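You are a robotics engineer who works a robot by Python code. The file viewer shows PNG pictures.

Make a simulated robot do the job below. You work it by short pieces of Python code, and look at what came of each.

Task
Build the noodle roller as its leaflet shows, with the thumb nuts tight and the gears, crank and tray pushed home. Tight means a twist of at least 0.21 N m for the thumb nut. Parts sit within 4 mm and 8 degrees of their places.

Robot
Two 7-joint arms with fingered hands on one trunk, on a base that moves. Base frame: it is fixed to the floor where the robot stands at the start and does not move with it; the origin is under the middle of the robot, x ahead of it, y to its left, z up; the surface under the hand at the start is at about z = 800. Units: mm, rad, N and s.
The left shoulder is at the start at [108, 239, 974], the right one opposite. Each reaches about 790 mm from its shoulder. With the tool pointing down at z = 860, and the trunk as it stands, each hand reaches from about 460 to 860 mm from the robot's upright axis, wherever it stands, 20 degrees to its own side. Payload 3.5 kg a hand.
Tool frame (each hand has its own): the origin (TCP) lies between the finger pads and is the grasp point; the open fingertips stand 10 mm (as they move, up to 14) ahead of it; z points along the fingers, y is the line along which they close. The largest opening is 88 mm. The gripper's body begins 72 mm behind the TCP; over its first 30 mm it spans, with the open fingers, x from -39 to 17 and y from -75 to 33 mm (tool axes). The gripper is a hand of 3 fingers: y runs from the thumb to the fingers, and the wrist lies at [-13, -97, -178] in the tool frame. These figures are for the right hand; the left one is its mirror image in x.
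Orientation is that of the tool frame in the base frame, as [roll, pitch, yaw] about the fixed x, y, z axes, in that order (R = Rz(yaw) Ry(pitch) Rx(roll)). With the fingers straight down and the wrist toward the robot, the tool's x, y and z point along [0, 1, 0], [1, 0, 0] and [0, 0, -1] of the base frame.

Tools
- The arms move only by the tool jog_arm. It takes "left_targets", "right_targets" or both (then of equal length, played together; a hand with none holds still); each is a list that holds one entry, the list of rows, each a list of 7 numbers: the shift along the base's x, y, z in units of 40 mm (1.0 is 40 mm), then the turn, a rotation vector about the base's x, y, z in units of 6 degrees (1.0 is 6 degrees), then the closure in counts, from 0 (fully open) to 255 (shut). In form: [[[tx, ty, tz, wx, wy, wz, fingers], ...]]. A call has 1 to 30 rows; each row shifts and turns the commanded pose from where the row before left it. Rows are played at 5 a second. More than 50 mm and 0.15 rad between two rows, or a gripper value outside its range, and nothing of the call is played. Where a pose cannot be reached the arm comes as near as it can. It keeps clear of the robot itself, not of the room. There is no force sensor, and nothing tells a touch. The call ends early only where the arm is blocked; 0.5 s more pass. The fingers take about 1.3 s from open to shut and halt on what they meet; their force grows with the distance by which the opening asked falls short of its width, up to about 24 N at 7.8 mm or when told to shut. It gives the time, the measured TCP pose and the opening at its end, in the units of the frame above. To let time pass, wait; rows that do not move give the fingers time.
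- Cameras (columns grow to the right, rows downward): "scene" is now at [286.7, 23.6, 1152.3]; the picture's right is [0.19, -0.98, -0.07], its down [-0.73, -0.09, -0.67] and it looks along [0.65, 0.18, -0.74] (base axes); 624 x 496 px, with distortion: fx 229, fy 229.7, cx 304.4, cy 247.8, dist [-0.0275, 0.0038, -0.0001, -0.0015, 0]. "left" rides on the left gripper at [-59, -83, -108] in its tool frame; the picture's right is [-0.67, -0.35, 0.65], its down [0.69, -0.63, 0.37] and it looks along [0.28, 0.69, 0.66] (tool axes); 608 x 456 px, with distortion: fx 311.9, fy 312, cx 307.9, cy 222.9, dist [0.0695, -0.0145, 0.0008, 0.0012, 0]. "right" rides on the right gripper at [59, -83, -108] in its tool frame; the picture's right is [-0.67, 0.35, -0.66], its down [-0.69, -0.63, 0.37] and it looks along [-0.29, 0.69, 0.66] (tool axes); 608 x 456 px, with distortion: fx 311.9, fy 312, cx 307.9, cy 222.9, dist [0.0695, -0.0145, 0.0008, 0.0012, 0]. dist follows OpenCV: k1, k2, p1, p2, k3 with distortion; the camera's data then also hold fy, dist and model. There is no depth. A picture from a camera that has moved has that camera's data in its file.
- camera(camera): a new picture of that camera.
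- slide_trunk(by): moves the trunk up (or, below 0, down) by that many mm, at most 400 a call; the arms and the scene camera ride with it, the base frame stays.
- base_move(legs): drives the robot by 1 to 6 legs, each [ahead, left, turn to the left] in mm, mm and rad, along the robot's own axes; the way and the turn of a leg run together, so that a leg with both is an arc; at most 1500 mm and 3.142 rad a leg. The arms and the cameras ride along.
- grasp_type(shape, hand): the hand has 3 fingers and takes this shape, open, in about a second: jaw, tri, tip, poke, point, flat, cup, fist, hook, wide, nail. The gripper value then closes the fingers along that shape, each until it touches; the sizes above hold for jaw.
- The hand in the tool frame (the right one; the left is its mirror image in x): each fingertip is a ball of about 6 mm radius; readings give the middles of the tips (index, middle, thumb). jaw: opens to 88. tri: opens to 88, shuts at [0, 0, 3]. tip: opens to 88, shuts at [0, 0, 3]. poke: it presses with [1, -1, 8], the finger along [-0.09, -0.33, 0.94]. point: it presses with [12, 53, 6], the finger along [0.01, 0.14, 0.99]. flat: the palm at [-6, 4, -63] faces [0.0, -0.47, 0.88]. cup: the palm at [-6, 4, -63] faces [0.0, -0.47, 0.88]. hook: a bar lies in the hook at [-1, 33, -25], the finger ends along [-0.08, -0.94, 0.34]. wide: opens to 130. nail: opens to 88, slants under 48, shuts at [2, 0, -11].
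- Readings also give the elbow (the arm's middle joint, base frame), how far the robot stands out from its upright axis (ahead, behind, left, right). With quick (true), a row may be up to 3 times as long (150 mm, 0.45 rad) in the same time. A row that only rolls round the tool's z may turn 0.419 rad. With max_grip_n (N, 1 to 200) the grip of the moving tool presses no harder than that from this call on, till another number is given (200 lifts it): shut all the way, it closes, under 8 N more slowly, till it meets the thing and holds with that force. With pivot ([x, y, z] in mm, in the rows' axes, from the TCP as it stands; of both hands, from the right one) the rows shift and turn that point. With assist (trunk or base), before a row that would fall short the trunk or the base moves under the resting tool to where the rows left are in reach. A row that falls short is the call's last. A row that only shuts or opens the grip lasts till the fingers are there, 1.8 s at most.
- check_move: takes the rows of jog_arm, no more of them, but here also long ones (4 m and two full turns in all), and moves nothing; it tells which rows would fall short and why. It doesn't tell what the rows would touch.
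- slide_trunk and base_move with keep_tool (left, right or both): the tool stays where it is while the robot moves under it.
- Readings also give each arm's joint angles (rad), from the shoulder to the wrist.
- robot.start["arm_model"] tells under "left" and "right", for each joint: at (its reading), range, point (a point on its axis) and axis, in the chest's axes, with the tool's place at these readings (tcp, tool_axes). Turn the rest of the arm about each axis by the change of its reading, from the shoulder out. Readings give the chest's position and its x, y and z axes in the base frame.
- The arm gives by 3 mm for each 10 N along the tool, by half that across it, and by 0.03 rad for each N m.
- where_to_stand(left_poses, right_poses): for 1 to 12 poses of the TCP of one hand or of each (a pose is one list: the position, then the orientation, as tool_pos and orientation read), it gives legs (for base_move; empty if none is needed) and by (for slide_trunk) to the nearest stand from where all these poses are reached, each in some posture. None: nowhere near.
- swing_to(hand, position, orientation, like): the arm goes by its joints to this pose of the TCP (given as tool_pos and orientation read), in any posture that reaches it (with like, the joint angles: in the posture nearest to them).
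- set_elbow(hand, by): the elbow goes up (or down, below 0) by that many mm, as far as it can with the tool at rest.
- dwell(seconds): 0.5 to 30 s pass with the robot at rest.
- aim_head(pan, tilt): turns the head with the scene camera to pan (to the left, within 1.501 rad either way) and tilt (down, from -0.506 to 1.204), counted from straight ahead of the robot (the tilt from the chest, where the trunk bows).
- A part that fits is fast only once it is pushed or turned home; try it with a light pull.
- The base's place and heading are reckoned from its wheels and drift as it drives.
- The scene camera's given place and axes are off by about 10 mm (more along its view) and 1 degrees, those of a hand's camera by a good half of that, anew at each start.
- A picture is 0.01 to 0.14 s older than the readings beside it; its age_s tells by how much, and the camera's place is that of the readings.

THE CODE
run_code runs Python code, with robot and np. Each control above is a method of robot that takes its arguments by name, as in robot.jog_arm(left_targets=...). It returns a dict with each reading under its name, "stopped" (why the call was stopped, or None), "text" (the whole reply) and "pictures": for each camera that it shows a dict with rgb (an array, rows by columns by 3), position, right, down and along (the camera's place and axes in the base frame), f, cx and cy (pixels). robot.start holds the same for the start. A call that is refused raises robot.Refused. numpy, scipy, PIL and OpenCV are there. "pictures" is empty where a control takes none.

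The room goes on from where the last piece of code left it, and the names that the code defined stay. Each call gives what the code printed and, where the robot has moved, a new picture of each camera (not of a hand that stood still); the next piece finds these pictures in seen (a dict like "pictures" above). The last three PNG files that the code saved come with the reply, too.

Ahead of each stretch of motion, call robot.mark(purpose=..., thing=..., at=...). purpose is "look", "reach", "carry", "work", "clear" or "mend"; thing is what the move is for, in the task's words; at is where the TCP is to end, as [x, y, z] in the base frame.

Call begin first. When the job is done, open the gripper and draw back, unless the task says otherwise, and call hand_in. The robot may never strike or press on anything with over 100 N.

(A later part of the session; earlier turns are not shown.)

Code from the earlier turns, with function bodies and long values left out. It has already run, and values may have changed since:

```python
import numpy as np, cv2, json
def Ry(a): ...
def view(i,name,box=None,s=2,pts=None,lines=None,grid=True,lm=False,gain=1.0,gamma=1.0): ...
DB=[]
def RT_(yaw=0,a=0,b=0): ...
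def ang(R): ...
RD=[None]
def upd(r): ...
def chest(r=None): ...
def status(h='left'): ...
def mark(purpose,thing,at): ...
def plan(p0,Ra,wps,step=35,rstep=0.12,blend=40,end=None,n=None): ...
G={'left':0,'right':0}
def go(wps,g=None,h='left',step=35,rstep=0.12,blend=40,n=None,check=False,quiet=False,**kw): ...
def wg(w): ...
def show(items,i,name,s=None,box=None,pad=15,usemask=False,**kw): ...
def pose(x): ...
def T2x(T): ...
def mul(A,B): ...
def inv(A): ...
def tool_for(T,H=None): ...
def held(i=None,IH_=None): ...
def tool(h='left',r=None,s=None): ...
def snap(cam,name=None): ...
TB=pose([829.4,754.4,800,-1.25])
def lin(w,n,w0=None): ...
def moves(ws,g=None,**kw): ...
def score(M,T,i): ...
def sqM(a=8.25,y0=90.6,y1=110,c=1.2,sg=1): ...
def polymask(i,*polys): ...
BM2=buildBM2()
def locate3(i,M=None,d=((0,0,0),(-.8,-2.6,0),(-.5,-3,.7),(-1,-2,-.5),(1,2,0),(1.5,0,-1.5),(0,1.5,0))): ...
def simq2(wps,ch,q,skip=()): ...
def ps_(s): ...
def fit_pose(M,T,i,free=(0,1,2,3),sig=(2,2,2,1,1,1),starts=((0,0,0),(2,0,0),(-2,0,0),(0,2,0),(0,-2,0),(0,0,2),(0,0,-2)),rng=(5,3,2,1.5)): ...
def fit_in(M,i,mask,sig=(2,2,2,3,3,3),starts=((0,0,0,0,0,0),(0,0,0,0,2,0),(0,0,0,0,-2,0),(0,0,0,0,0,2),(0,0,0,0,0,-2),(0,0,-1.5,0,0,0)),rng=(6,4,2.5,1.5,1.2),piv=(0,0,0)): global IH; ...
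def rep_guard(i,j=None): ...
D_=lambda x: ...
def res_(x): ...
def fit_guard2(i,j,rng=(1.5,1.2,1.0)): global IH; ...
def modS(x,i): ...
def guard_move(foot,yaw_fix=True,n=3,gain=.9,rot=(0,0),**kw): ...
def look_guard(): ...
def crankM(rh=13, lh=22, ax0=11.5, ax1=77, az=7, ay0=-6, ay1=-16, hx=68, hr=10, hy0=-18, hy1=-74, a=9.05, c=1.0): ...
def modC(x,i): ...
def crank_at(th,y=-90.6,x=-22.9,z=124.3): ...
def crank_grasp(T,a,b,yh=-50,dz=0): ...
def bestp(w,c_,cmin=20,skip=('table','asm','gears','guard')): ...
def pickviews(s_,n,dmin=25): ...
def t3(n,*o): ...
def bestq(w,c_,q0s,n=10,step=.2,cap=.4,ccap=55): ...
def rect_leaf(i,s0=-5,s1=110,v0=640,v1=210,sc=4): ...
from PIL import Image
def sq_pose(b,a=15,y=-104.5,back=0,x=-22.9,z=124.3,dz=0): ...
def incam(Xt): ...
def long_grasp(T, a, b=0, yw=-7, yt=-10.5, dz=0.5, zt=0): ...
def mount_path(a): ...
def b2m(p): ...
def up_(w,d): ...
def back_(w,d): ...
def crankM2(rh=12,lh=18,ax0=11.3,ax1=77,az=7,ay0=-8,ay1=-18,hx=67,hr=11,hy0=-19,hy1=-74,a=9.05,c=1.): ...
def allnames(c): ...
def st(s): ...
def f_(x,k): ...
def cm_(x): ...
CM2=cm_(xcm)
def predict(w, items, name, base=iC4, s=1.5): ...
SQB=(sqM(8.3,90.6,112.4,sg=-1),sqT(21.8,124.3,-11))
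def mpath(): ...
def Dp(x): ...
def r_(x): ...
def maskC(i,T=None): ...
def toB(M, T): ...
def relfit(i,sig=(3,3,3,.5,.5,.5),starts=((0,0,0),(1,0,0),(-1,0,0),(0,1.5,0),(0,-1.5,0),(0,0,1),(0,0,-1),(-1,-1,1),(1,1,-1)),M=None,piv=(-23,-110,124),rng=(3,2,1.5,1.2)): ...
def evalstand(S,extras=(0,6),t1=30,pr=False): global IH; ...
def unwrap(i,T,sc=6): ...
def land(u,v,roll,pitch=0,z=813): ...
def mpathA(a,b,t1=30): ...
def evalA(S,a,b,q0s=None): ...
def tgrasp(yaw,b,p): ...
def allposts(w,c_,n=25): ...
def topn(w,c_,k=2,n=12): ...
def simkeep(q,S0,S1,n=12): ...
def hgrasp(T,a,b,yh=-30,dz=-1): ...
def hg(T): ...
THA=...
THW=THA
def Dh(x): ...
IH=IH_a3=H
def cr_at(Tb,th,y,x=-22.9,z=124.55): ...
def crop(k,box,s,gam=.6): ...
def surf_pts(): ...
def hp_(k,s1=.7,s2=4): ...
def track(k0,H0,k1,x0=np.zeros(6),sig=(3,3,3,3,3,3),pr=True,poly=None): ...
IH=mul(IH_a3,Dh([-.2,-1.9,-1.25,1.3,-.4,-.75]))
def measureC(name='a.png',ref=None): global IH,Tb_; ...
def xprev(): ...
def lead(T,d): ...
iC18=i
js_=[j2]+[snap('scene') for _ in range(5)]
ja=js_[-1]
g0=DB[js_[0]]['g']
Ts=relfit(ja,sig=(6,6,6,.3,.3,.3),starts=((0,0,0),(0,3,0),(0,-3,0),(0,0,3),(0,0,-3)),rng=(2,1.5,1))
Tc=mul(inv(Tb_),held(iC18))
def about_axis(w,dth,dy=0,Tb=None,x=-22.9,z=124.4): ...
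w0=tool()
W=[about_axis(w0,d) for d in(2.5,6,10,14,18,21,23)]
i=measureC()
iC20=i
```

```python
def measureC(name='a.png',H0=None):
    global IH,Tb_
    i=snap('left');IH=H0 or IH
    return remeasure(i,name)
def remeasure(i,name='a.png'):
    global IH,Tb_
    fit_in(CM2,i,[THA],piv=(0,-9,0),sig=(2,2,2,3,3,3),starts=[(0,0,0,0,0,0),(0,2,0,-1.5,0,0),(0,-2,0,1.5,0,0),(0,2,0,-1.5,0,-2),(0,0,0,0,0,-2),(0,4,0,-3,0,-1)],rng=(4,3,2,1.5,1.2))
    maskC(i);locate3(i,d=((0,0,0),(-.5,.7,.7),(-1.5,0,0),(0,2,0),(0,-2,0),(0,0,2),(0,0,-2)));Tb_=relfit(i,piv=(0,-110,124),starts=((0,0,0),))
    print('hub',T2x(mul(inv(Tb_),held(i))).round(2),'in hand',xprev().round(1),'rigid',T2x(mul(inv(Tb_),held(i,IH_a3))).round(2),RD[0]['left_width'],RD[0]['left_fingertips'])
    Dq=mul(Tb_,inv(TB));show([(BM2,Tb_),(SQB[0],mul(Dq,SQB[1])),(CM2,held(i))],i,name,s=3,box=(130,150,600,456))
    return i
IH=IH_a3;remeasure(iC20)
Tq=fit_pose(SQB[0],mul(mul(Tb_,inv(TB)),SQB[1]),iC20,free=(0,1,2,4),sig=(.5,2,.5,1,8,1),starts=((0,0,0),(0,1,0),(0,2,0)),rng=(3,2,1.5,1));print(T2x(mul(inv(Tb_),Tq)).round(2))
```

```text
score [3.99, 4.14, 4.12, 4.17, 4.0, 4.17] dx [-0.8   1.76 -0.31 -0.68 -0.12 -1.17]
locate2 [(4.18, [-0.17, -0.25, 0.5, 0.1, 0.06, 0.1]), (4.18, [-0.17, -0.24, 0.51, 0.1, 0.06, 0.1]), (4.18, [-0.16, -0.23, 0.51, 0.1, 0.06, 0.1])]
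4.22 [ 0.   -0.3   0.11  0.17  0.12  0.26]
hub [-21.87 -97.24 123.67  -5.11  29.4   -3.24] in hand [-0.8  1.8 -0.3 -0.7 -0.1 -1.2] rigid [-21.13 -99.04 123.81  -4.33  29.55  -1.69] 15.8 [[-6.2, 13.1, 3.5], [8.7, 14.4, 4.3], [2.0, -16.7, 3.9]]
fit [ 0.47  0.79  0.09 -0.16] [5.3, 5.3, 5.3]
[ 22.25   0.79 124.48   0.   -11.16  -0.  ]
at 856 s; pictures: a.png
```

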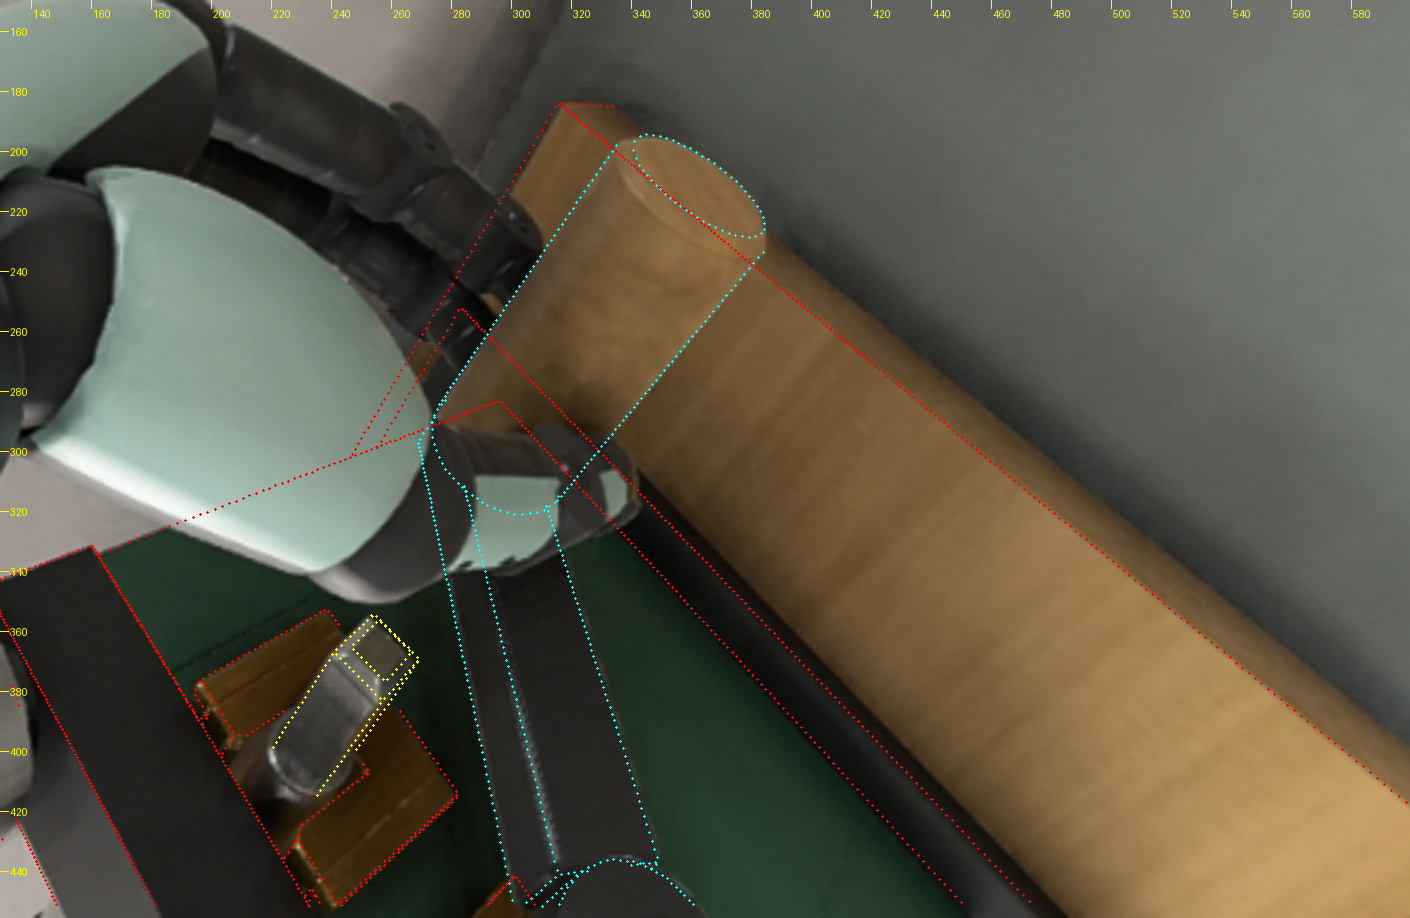

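```python
w0=tool();wb=tool_for(lead(cr_at(Tb_,29.4,-89.8,x=-22.6,z=124.0),3.0),IH_a3);print((wb[0]-w0[0]).round(1),(ang(wb[1])-ang(w0[1])).round(1))
W=[about_axis(w,8*(k+1)/6) for k,w in enumerate(lin(wb,6))]
s=simq2(W,chest(),np.array(RD[0]['left_joint angles']));print(ps_(s))
if s['cl'].get('sill',99)>22:
    moves(W);status();i=measureC(H0=IH_a3);iC21=i
```

```text
[ 1.  13.6 -0.4] [ 0.9  0.  -0.2]
err 0.0 mar 0.7 j5 tv 0.3 {'wall': 44, 'sill': 30, 'table': 56, 'asm': 14} q [1.08, 1.58, -1.75, 1.14, 2.16, -1.06, 0.57] elb [633.0, 661.0, 1239.0]
left tcp [859.56 629.38 883.7 ] ang [-10.79  10.31  32.52] w 17.2 q [1.084, 1.6, -1.74, 1.171, 2.143, -1.059, 0.593] elb [ 633.  663. 1244.] rob [174.85 373.58 -41.97] tr [-289.0, 165.0] t 857.1  
score [3.86, 4.05, 3.89, 4.05, 3.85, 4.05] dx [-1.24 -1.42  0.13  1.22  0.13 -1.42]
locate2 [(3.96, [-0.02, -0.21, 1.96, -0.05, 0.2, 0.12]), (3.95, [0.01, -0.2, 1.92, -0.05, 0.2, 0.12]), (3.2, [-1.13, 0.27, -0.15, 0.11, 0.01, -0.22])]
3.98 [-0.05 -0.34  0.1  -0.03 -0.06  0.19]
hub [-21.63 -88.07 124.12  -2.1   37.99  -2.7 ] in hand [-1.2 -1.4  0.1  1.2  0.1 -1.4] rigid [-20.39 -86.72 123.26  -3.64  37.82  -2.22] 17.2 [[-6.2, 13.1, 3.5], [9.4, 13.7, 3.1], [0.5, -17.5, 2.5]]
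at 857 s; pictures: scene, left, a.png
```

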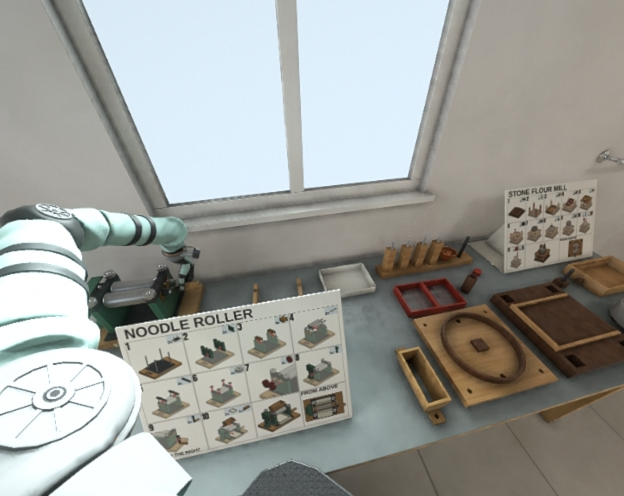

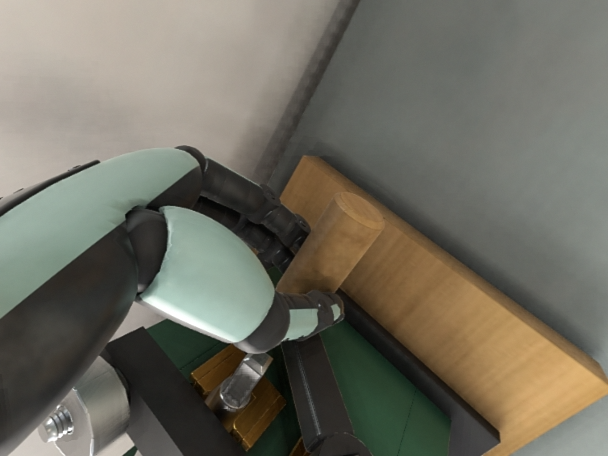

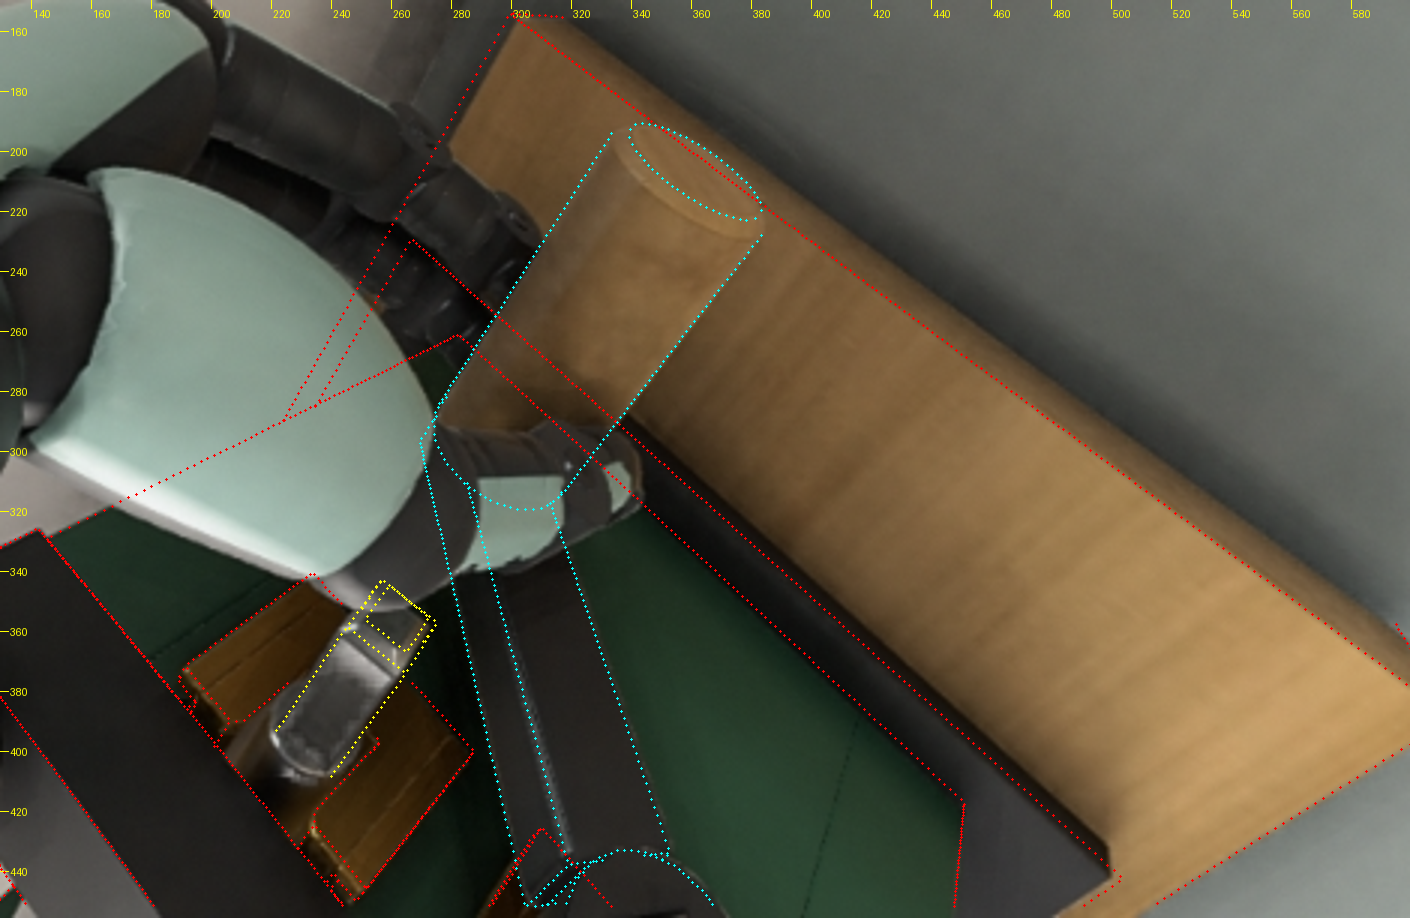

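```python
Tbk=Tb_;wv=mul(Tbk,(np.array([5,-158,128.]),RT_(0,22,8)))
mark('clear','crank',wv[0])
r=upd(robot.jog_arm(left_targets=[[[0,0,0,0,0,0,wg(33)]]],max_grip_n=10));G['left']=wg(33);print(r['left_width'],r['time_s'])
i=snap('left');iC22=i
w0=tool();W=[up_(back_(w0,22),[0,-6,0]),wv];print(ps_(simq2(W,chest(),np.array(RD[0]['left_joint angles']))))
view(i,'a.png',s=2,grid=False,gamma=.7)
```

```text
32.8 858.3
err 0.0 mar 0.69 j4 tv 1.1 {'wall': 36, 'sill': 22, 'asm': 19} q [1.24, 1.81, -1.79, 1.82, 1.27, -1.17, 1.59] elb [600.0, 699.0, 1285.0]
at 858 s; pictures: scene, left, a.png
```

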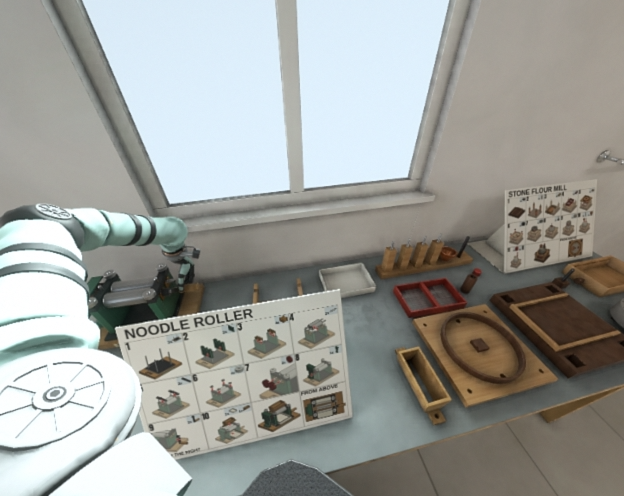

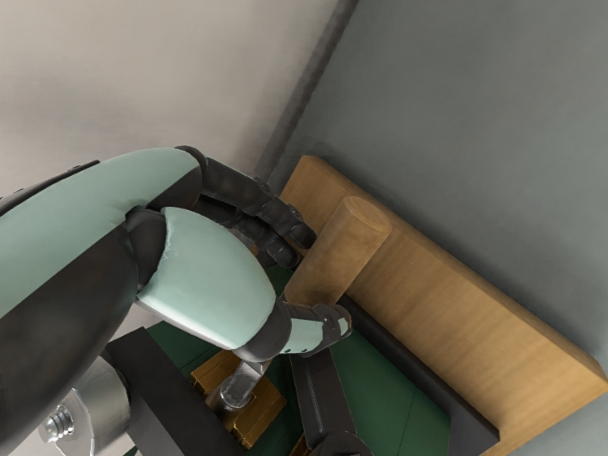

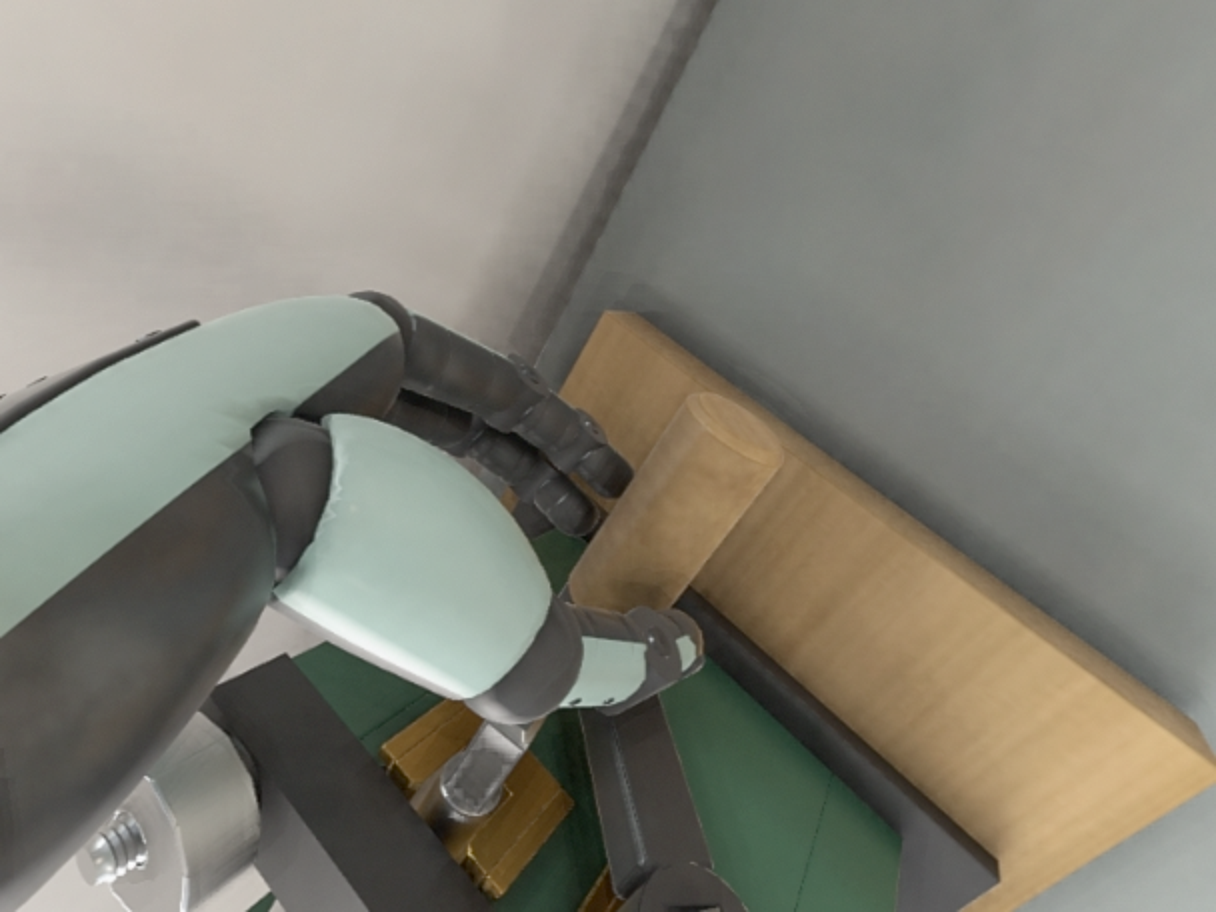

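```python
def pull_pose(th,d=17.5,y=-148,b=4,a=18,Tb=None,fy=30.5):
    t=np.radians(th);P=np.array([-22.9+67.7*np.cos(t)+d*np.sin(t),y,124.3-67.7*np.sin(t)+d*np.cos(t)]);R=Ry(np.radians(b))@RT_(0,a,0)
    return mul(Tb or Tbk,(P-R@[2,fy,3],R))
w0=tool();wa=up_(back_(w0,17),[-2,-9,2]);wb=pull_pose(43,d=27,b=10)
W=[wa,wb];s=simq2(W+[pull_pose(t) for t in(45,60,75,90)],chest(),np.array(RD[0]['left_joint angles']));print(ps_(s))
Tcr=cr_at(Tbk,42,-89.5)
for w in plan(*w0,W,step=6,rstep=.03):
    L=mul(inv(Tcr),w);tp=[L[0]+L[1]@np.array(p) for p in([-5,26,3],[9,26,3],[0,-26,3])];print([round(float(np.hypot(p[0]-67.7,p[2])-18),1) for p in tp],end=' ')
mark('work','crank',pull_pose(90)[0])
go(W,g=wg(49),step=14,blend=8)
i=snap('left');iC23=i;print(RD[0]['left_fingertips'])
```

```text
err 0.1 mar 0.59 j4 tv 1.4 {'leaf': 45, 'wall': 39, 'sill': 26, 'table': 46, 'asm': 20} q [1.05, 1.78, -1.85, 1.92, 0.85, -0.99, 1.93] elb [601.0, 702.0, 1269.0]
[9.3, 10.7, 7.9] [9.9, 11.8, 10.2] [11.1, 13.4, 12.9] [12.1, 14.6, 15.3] [12.4, 15.0, 16.9] [11.8, 14.4, 17.9] [10.7, 13.4, 18.5] [9.6, 12.4, 19.2] [8.6, 11.5, 20.0] [7.7, 10.6, 20.9] [6.8, 9.8, 21.9] [6.0, 9.1, 22.9] [5.3, 8.5, 23.9] [4.7, 8.1, 25.0] [4.2, 7.7, 26.2] [3.8, 7.5, 27.4] [3.6, 7.4, 28.6] [3.5, 7.5, 29.2] left tcp [841.   600.95 904.3 ] ang [-4.43 18.22 10.58] w 48.5 q [1.159, 1.791, -1.777, 1.733, 1.278, -0.972, 1.447] elb [ 603.  698. 1280.] rob [174.85 373.58 -41.97] tr [-289.0, 165.0] t 859.9  
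[[-5.2, 30.5, 3.3], [10.4, 30.7, 3.3], [0.6, -31.4, 2.3]]
at 860 s; pictures: scene, left
```

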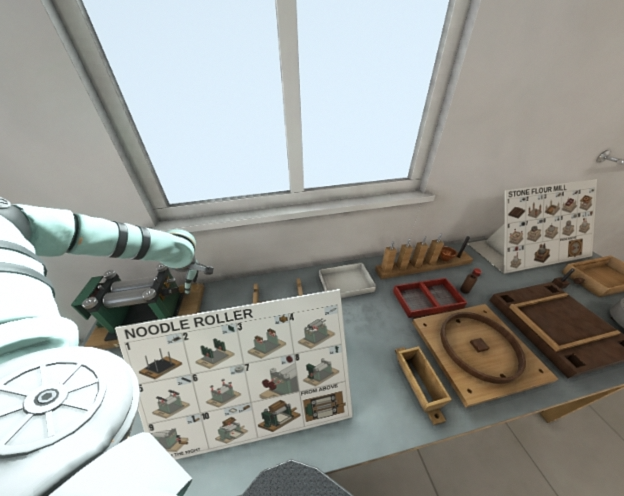

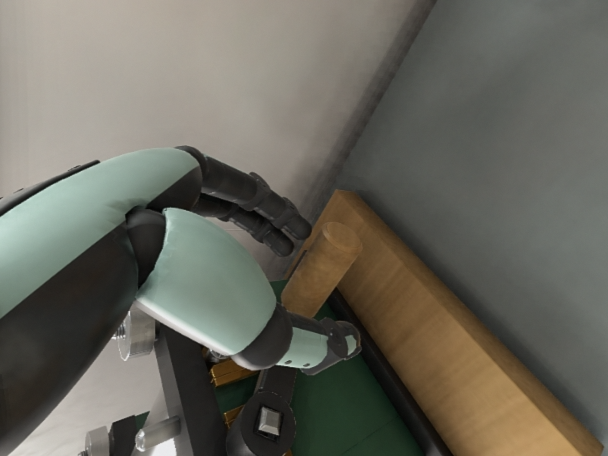

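```python
TH50=[(0,150),(190,142),(205,158),(262,172),(305,205),(316,235),(298,258),(270,262),(282,300),(300,312),(348,316),(364,335),(358,357),(305,379),(240,372),(135,303),(0,456)]
def look_crank(i,T0,poly=TH50,name='a.png',box=(130,170,560,456),starts=((0,0,0),(0,-2,0),(0,2,0))):
    global THW,Tb_
    THW=poly;maskC(i,T0);locate3(i,d=((0,0,0),(-.5,.7,.7),(-1.5,0,0),(0,2,0),(0,-2,0),(0,0,2),(0,0,-2)));Tb_=relfit(i,piv=(0,-110,124),starts=((0,0,0),))
    polymask(i,poly);T1=mul(mul(Tb_,inv(TB)),T0)
    best=None
    for dp in(0,-4,4):
        T=fit_pose(CM2,mul(T1,pose([0,0,0,0,dp,0])),i,free=(0,1,2,3,4,5),sig=(.5,3,.5,2,6,2),starts=starts,rng=(6,4,3,2,1.5))
        if best is None or score(CM2,T,i)>best[0]: best=(score(CM2,T,i),T)
    T=best[1];L=mul(inv(Tb_),T);ax=L[1][:,0];print('hub',L[0].round(2),'angle',np.degrees(np.arctan2(-ax[2],ax[0])).round(1),'axis',L[1][:,1].round(3),round(best[0],2))
    show([(BM2,Tb_),(CM2,T)],i,name,s=3.5,box=box);return T
Tk=look_crank(iC23,crank_at(42,-89.5))
Image.fromarray(crop(iC23,(200,350,330,456),9,.55)).save('b.png')
```

```text
locate2 [(4.59, [-0.12, 1.66, 2.14, 0.11, -0.01, 0.08]), (4.59, [-0.13, 1.64, 2.15, 0.1, 0.0, 0.09]), (4.58, [-0.15, 1.62, 2.18, 0.09, 0.0, 0.09])]
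4.71 [ 0.07 -0.37  0.22  0.19  0.51  0.13]
fit [ 0.33  0.59  0.51  0.79 -0.68  0.44] [4.06, 4.05, 4.05]
fit [0.38 0.61 0.5  0.77 3.34 0.48] [4.08, 4.07, 4.05]
fit [ 0.32  0.75  0.38  1.7  -0.8  -0.79] [2.86, 2.85, 2.8]
hub [-22.29 -88.89 124.46] angle 41.3 axis [-0.01  1.    0.01] 4.08
at 860 s; pictures: a.png, b.png
```

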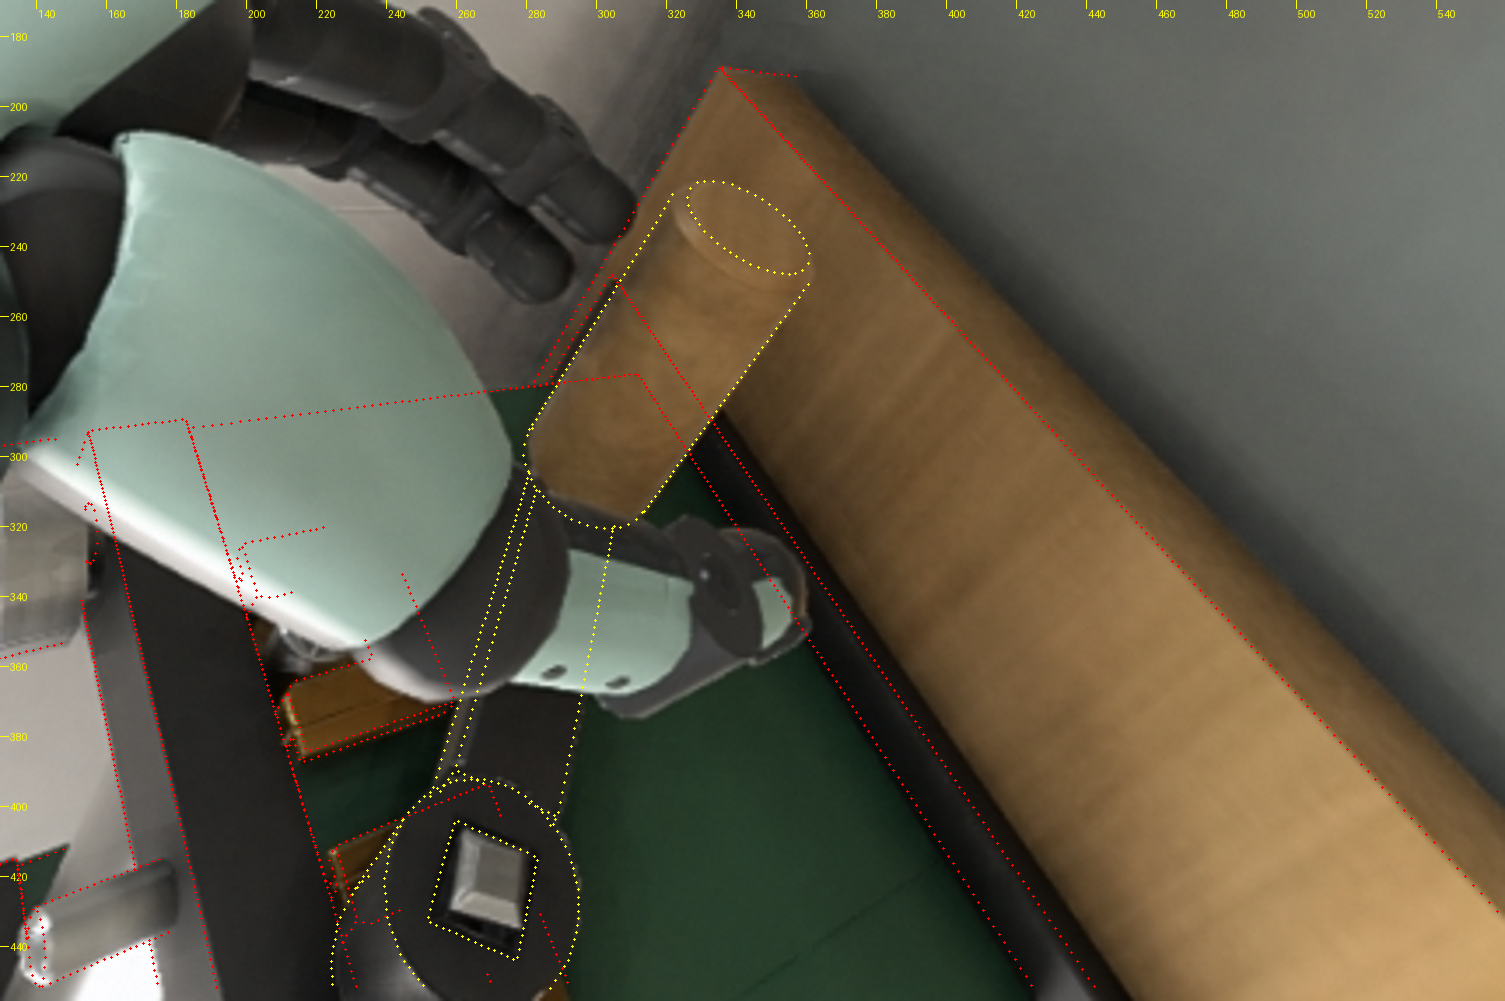

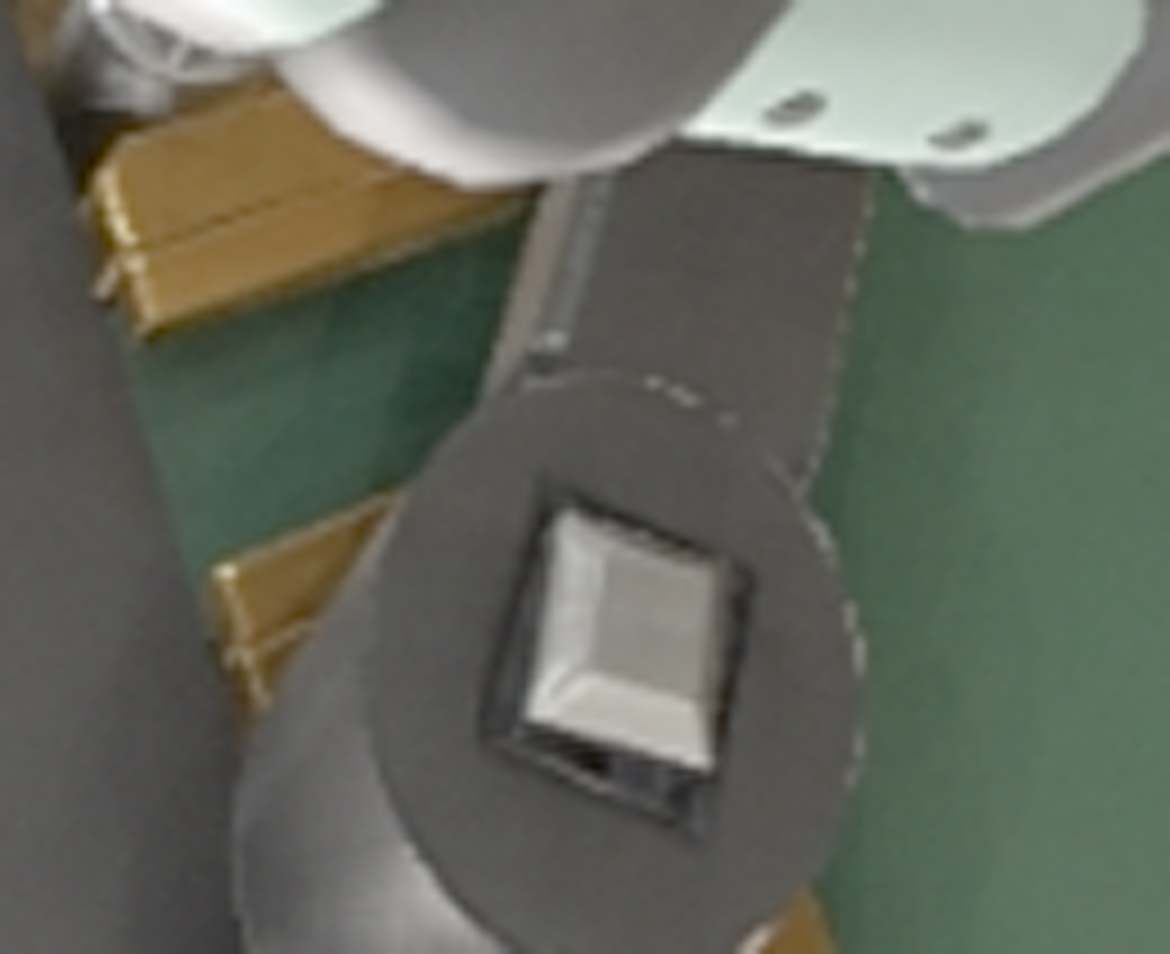

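```python
L=mul(inv(Tb_),Tk);Msq=sqM(8.3,109.5,112.4,sg=-1)
for dy in(1,2.5):
  for ph in(36,41):
    Tq=fit_pose(Msq,mul(Tb_,pose([L[0][0],dy,L[0][2],0,ph,0])),iC23,free=(0,1,2,4),sig=(.2,2,.2,1,5,1),starts=((0,0,0),),rng=(2,1.5,1));print(T2x(mul(inv(Tb_),Tq)).round(2))
Tbk=Tb_
W=[pull_pose(t,b=10-6*min(1,(t-41)/30),fy=30.6,y=-146) for t in(42,47,54,61,68,75,81,86,89.5)]
print(ps_(simq2(W,chest(),np.array(RD[0]['left_joint angles']))))
moves(W);status();i=snap('left');iC24=i
```

```text
fit [ 0.04  0.87  0.1  -0.81] [7.27]
[-22.2    1.87 124.52  -0.    35.19   0.  ]
fit [-0.01  0.25 -0.02 -0.17] [6.26]
[-22.32   1.25 124.46   0.    40.83   0.  ]
fit [ 0.06 -0.57  0.08 -0.68] [7.25]
[-22.2    1.93 124.5   -0.    35.32  -0.  ]
fit [ 0.04 -0.53  0.08 -4.51] [7.18]
[-22.21   1.97 124.49   0.    36.49   0.  ]
err 0.1 mar 0.6 j4 tv 0.5 {'leaf': 46, 'table': 46, 'asm': 43} q [1.03, 1.78, -1.83, 1.92, 0.87, -0.98, 1.91] elb [600.0, 703.0, 1269.0]
left tcp [790.54 601.92 861.5 ] ang [-2.19 18.05  4.5 ] w 48.7 q [1.019, 1.787, -1.806, 1.941, 0.874, -1.012, 1.929] elb [ 600.  704. 1269.] rob [174.85 373.58 -41.97] tr [-289.0, 165.0] t 861.9
at 863 s; pictures: scene, left
```

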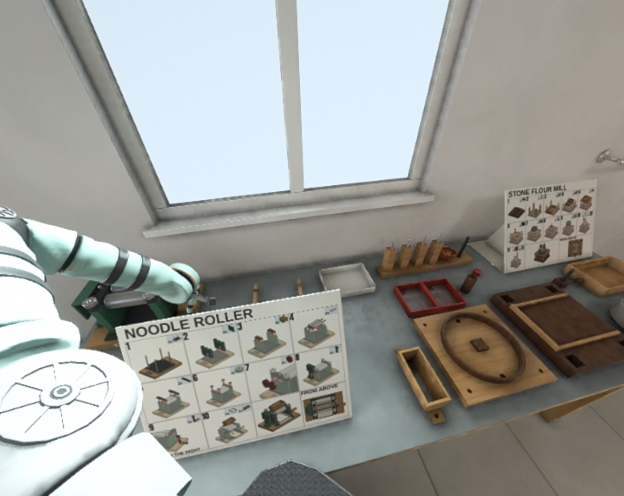

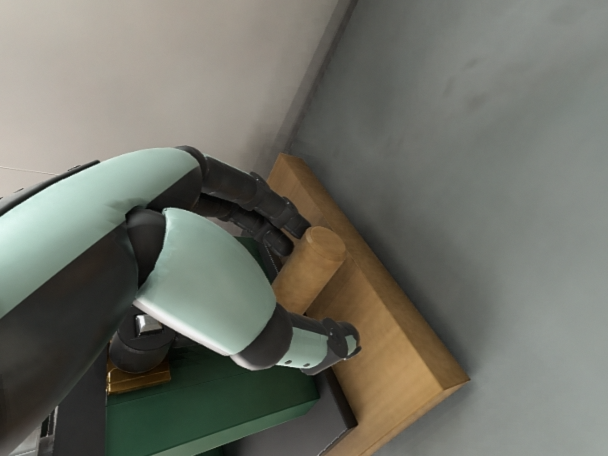

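```python
i=snap('left');iC25=i
Tk=look_crank(i,crank_at(89,-89,x=-22.3),box=(60,130,520,456))
L=mul(inv(Tb_),Tk)
for ph in(84,92):
    Tq=fit_pose(Msq,mul(Tb_,pose([L[0][0],2,L[0][2],0,ph,0])),i,free=(0,1,2,4),sig=(.2,2,.2,1,5,1),starts=((0,0,0),),rng=(2,1.5,1));print(T2x(mul(inv(Tb_),Tq)).round(2))
Image.fromarray(crop(i,(90,290,210,410),9,.55)).save('b.png')
```

```text
locate2 [(4.25, [-1.87, -0.39, 0.14, 0.08, 0.17, -0.08]), (4.25, [-1.86, -0.37, 0.18, 0.08, 0.17, -0.08]), (4.25, [-1.85, -0.39, 0.15, 0.09, 0.16, -0.08])]
4.28 [ 0.01 -0.03 -0.05  0.02  0.    0.08]
fit [ 0.27 -4.1  -0.13  0.31  2.1  -0.22] [2.46, 2.2, 2.15]
fit [ 0.66  0.52 -0.45  2.03 -4.71  1.35] [2.4, 2.35, 2.26]
fit [ 0.14 -5.5  -0.    0.53 -0.58  2.11] [3.05, 2.76, 2.67]
hub [-22.31 -94.5  124.16] angle 92.4 axis [0.04 1.   0.01] 3.05
fit [ 0.04 -0.99 -0.   -0.96] [2.65]
[-22.31   1.01 124.12  -0.    83.04  -0.  ]
fit [ 0.06 -0.92 -0.    1.31] [2.67]
[-22.31   1.08 124.1  180.    86.69 180.  ]
at 866 s; pictures: a.png, b.png
```

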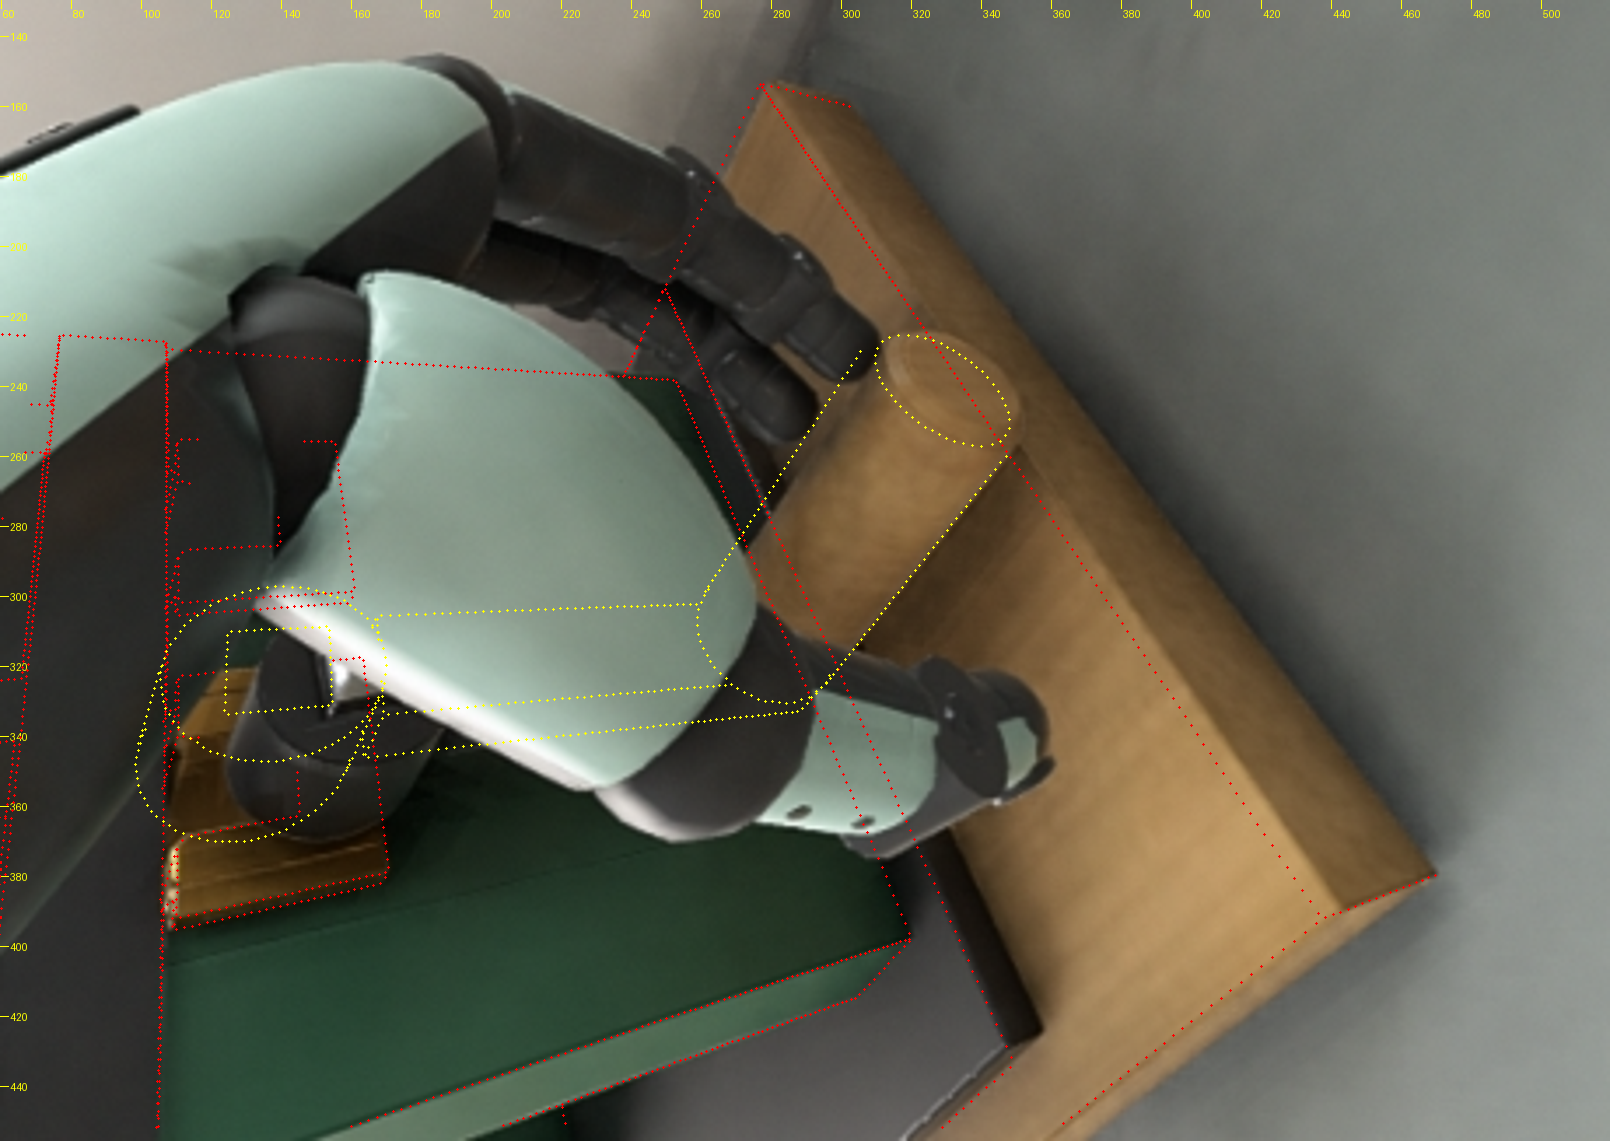

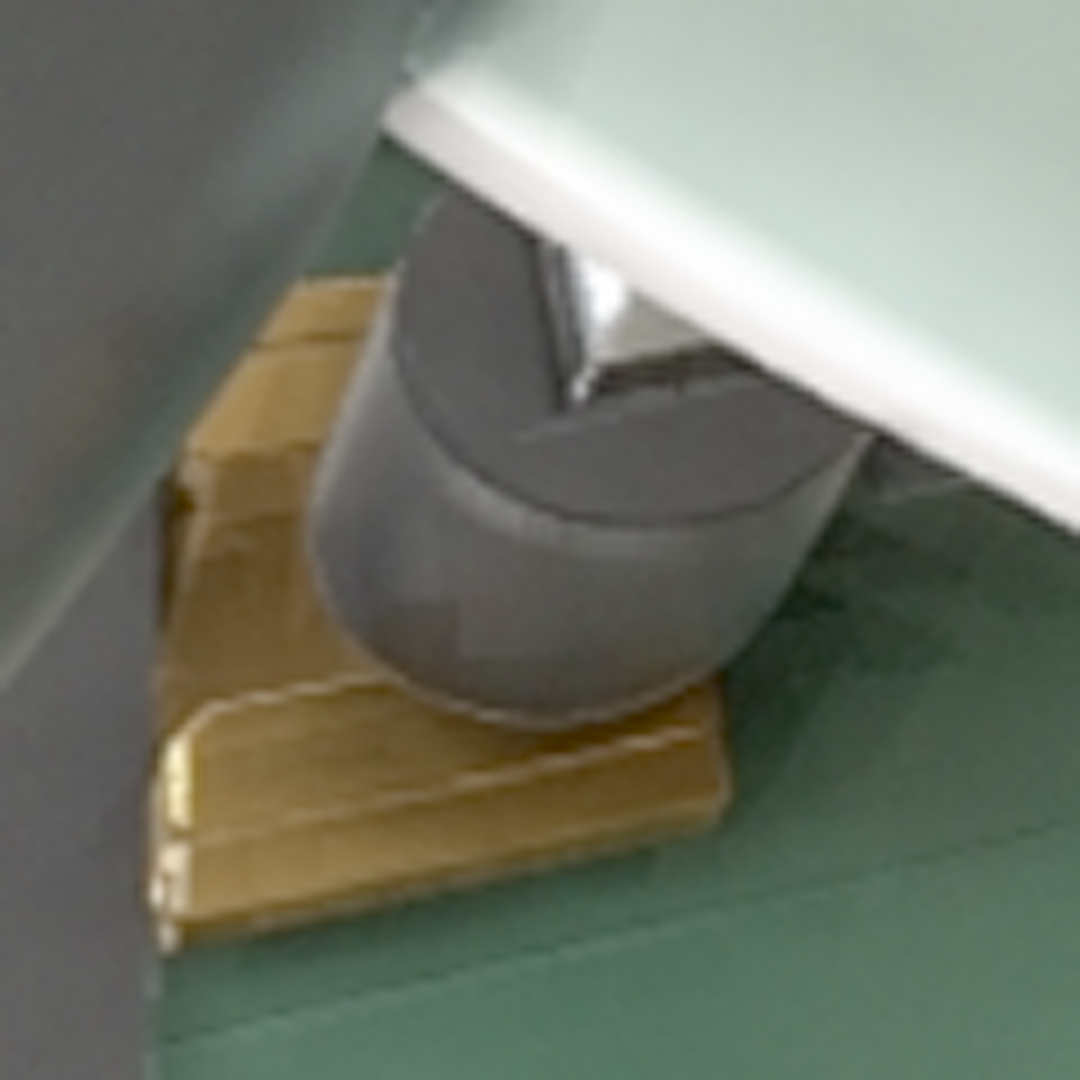

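```python
i=snap('left');iC26=i;j=snap('scene')
Image.fromarray(np.hstack([crop(k,(60,200,380,456),2,.6) for k in(iC24,iC25,iC26)])).save('a.png')
Image.fromarray(np.vstack([crop(k,(70,250,230,350),8,.7) for k in(ja,j)])).save('b.png')
for k in(iC24,iC25,iC26): print(DB[k]['rd']['time_s'],DB[k]['rd']['left_tool_pos'],DB[k].get('d'))
```

```text
861.9 [647.6, 755.1, 861.5] [0. 0. 0. 0. 0. 0.]
861.9 [647.6, 755.1, 861.5] [-1.87 -0.39  0.14  0.    0.   -0.  ]
861.9 [647.6, 755.1, 861.5] [0. 0. 0. 0. 0. 0.]
at 870 s; pictures: a.png, b.png
```

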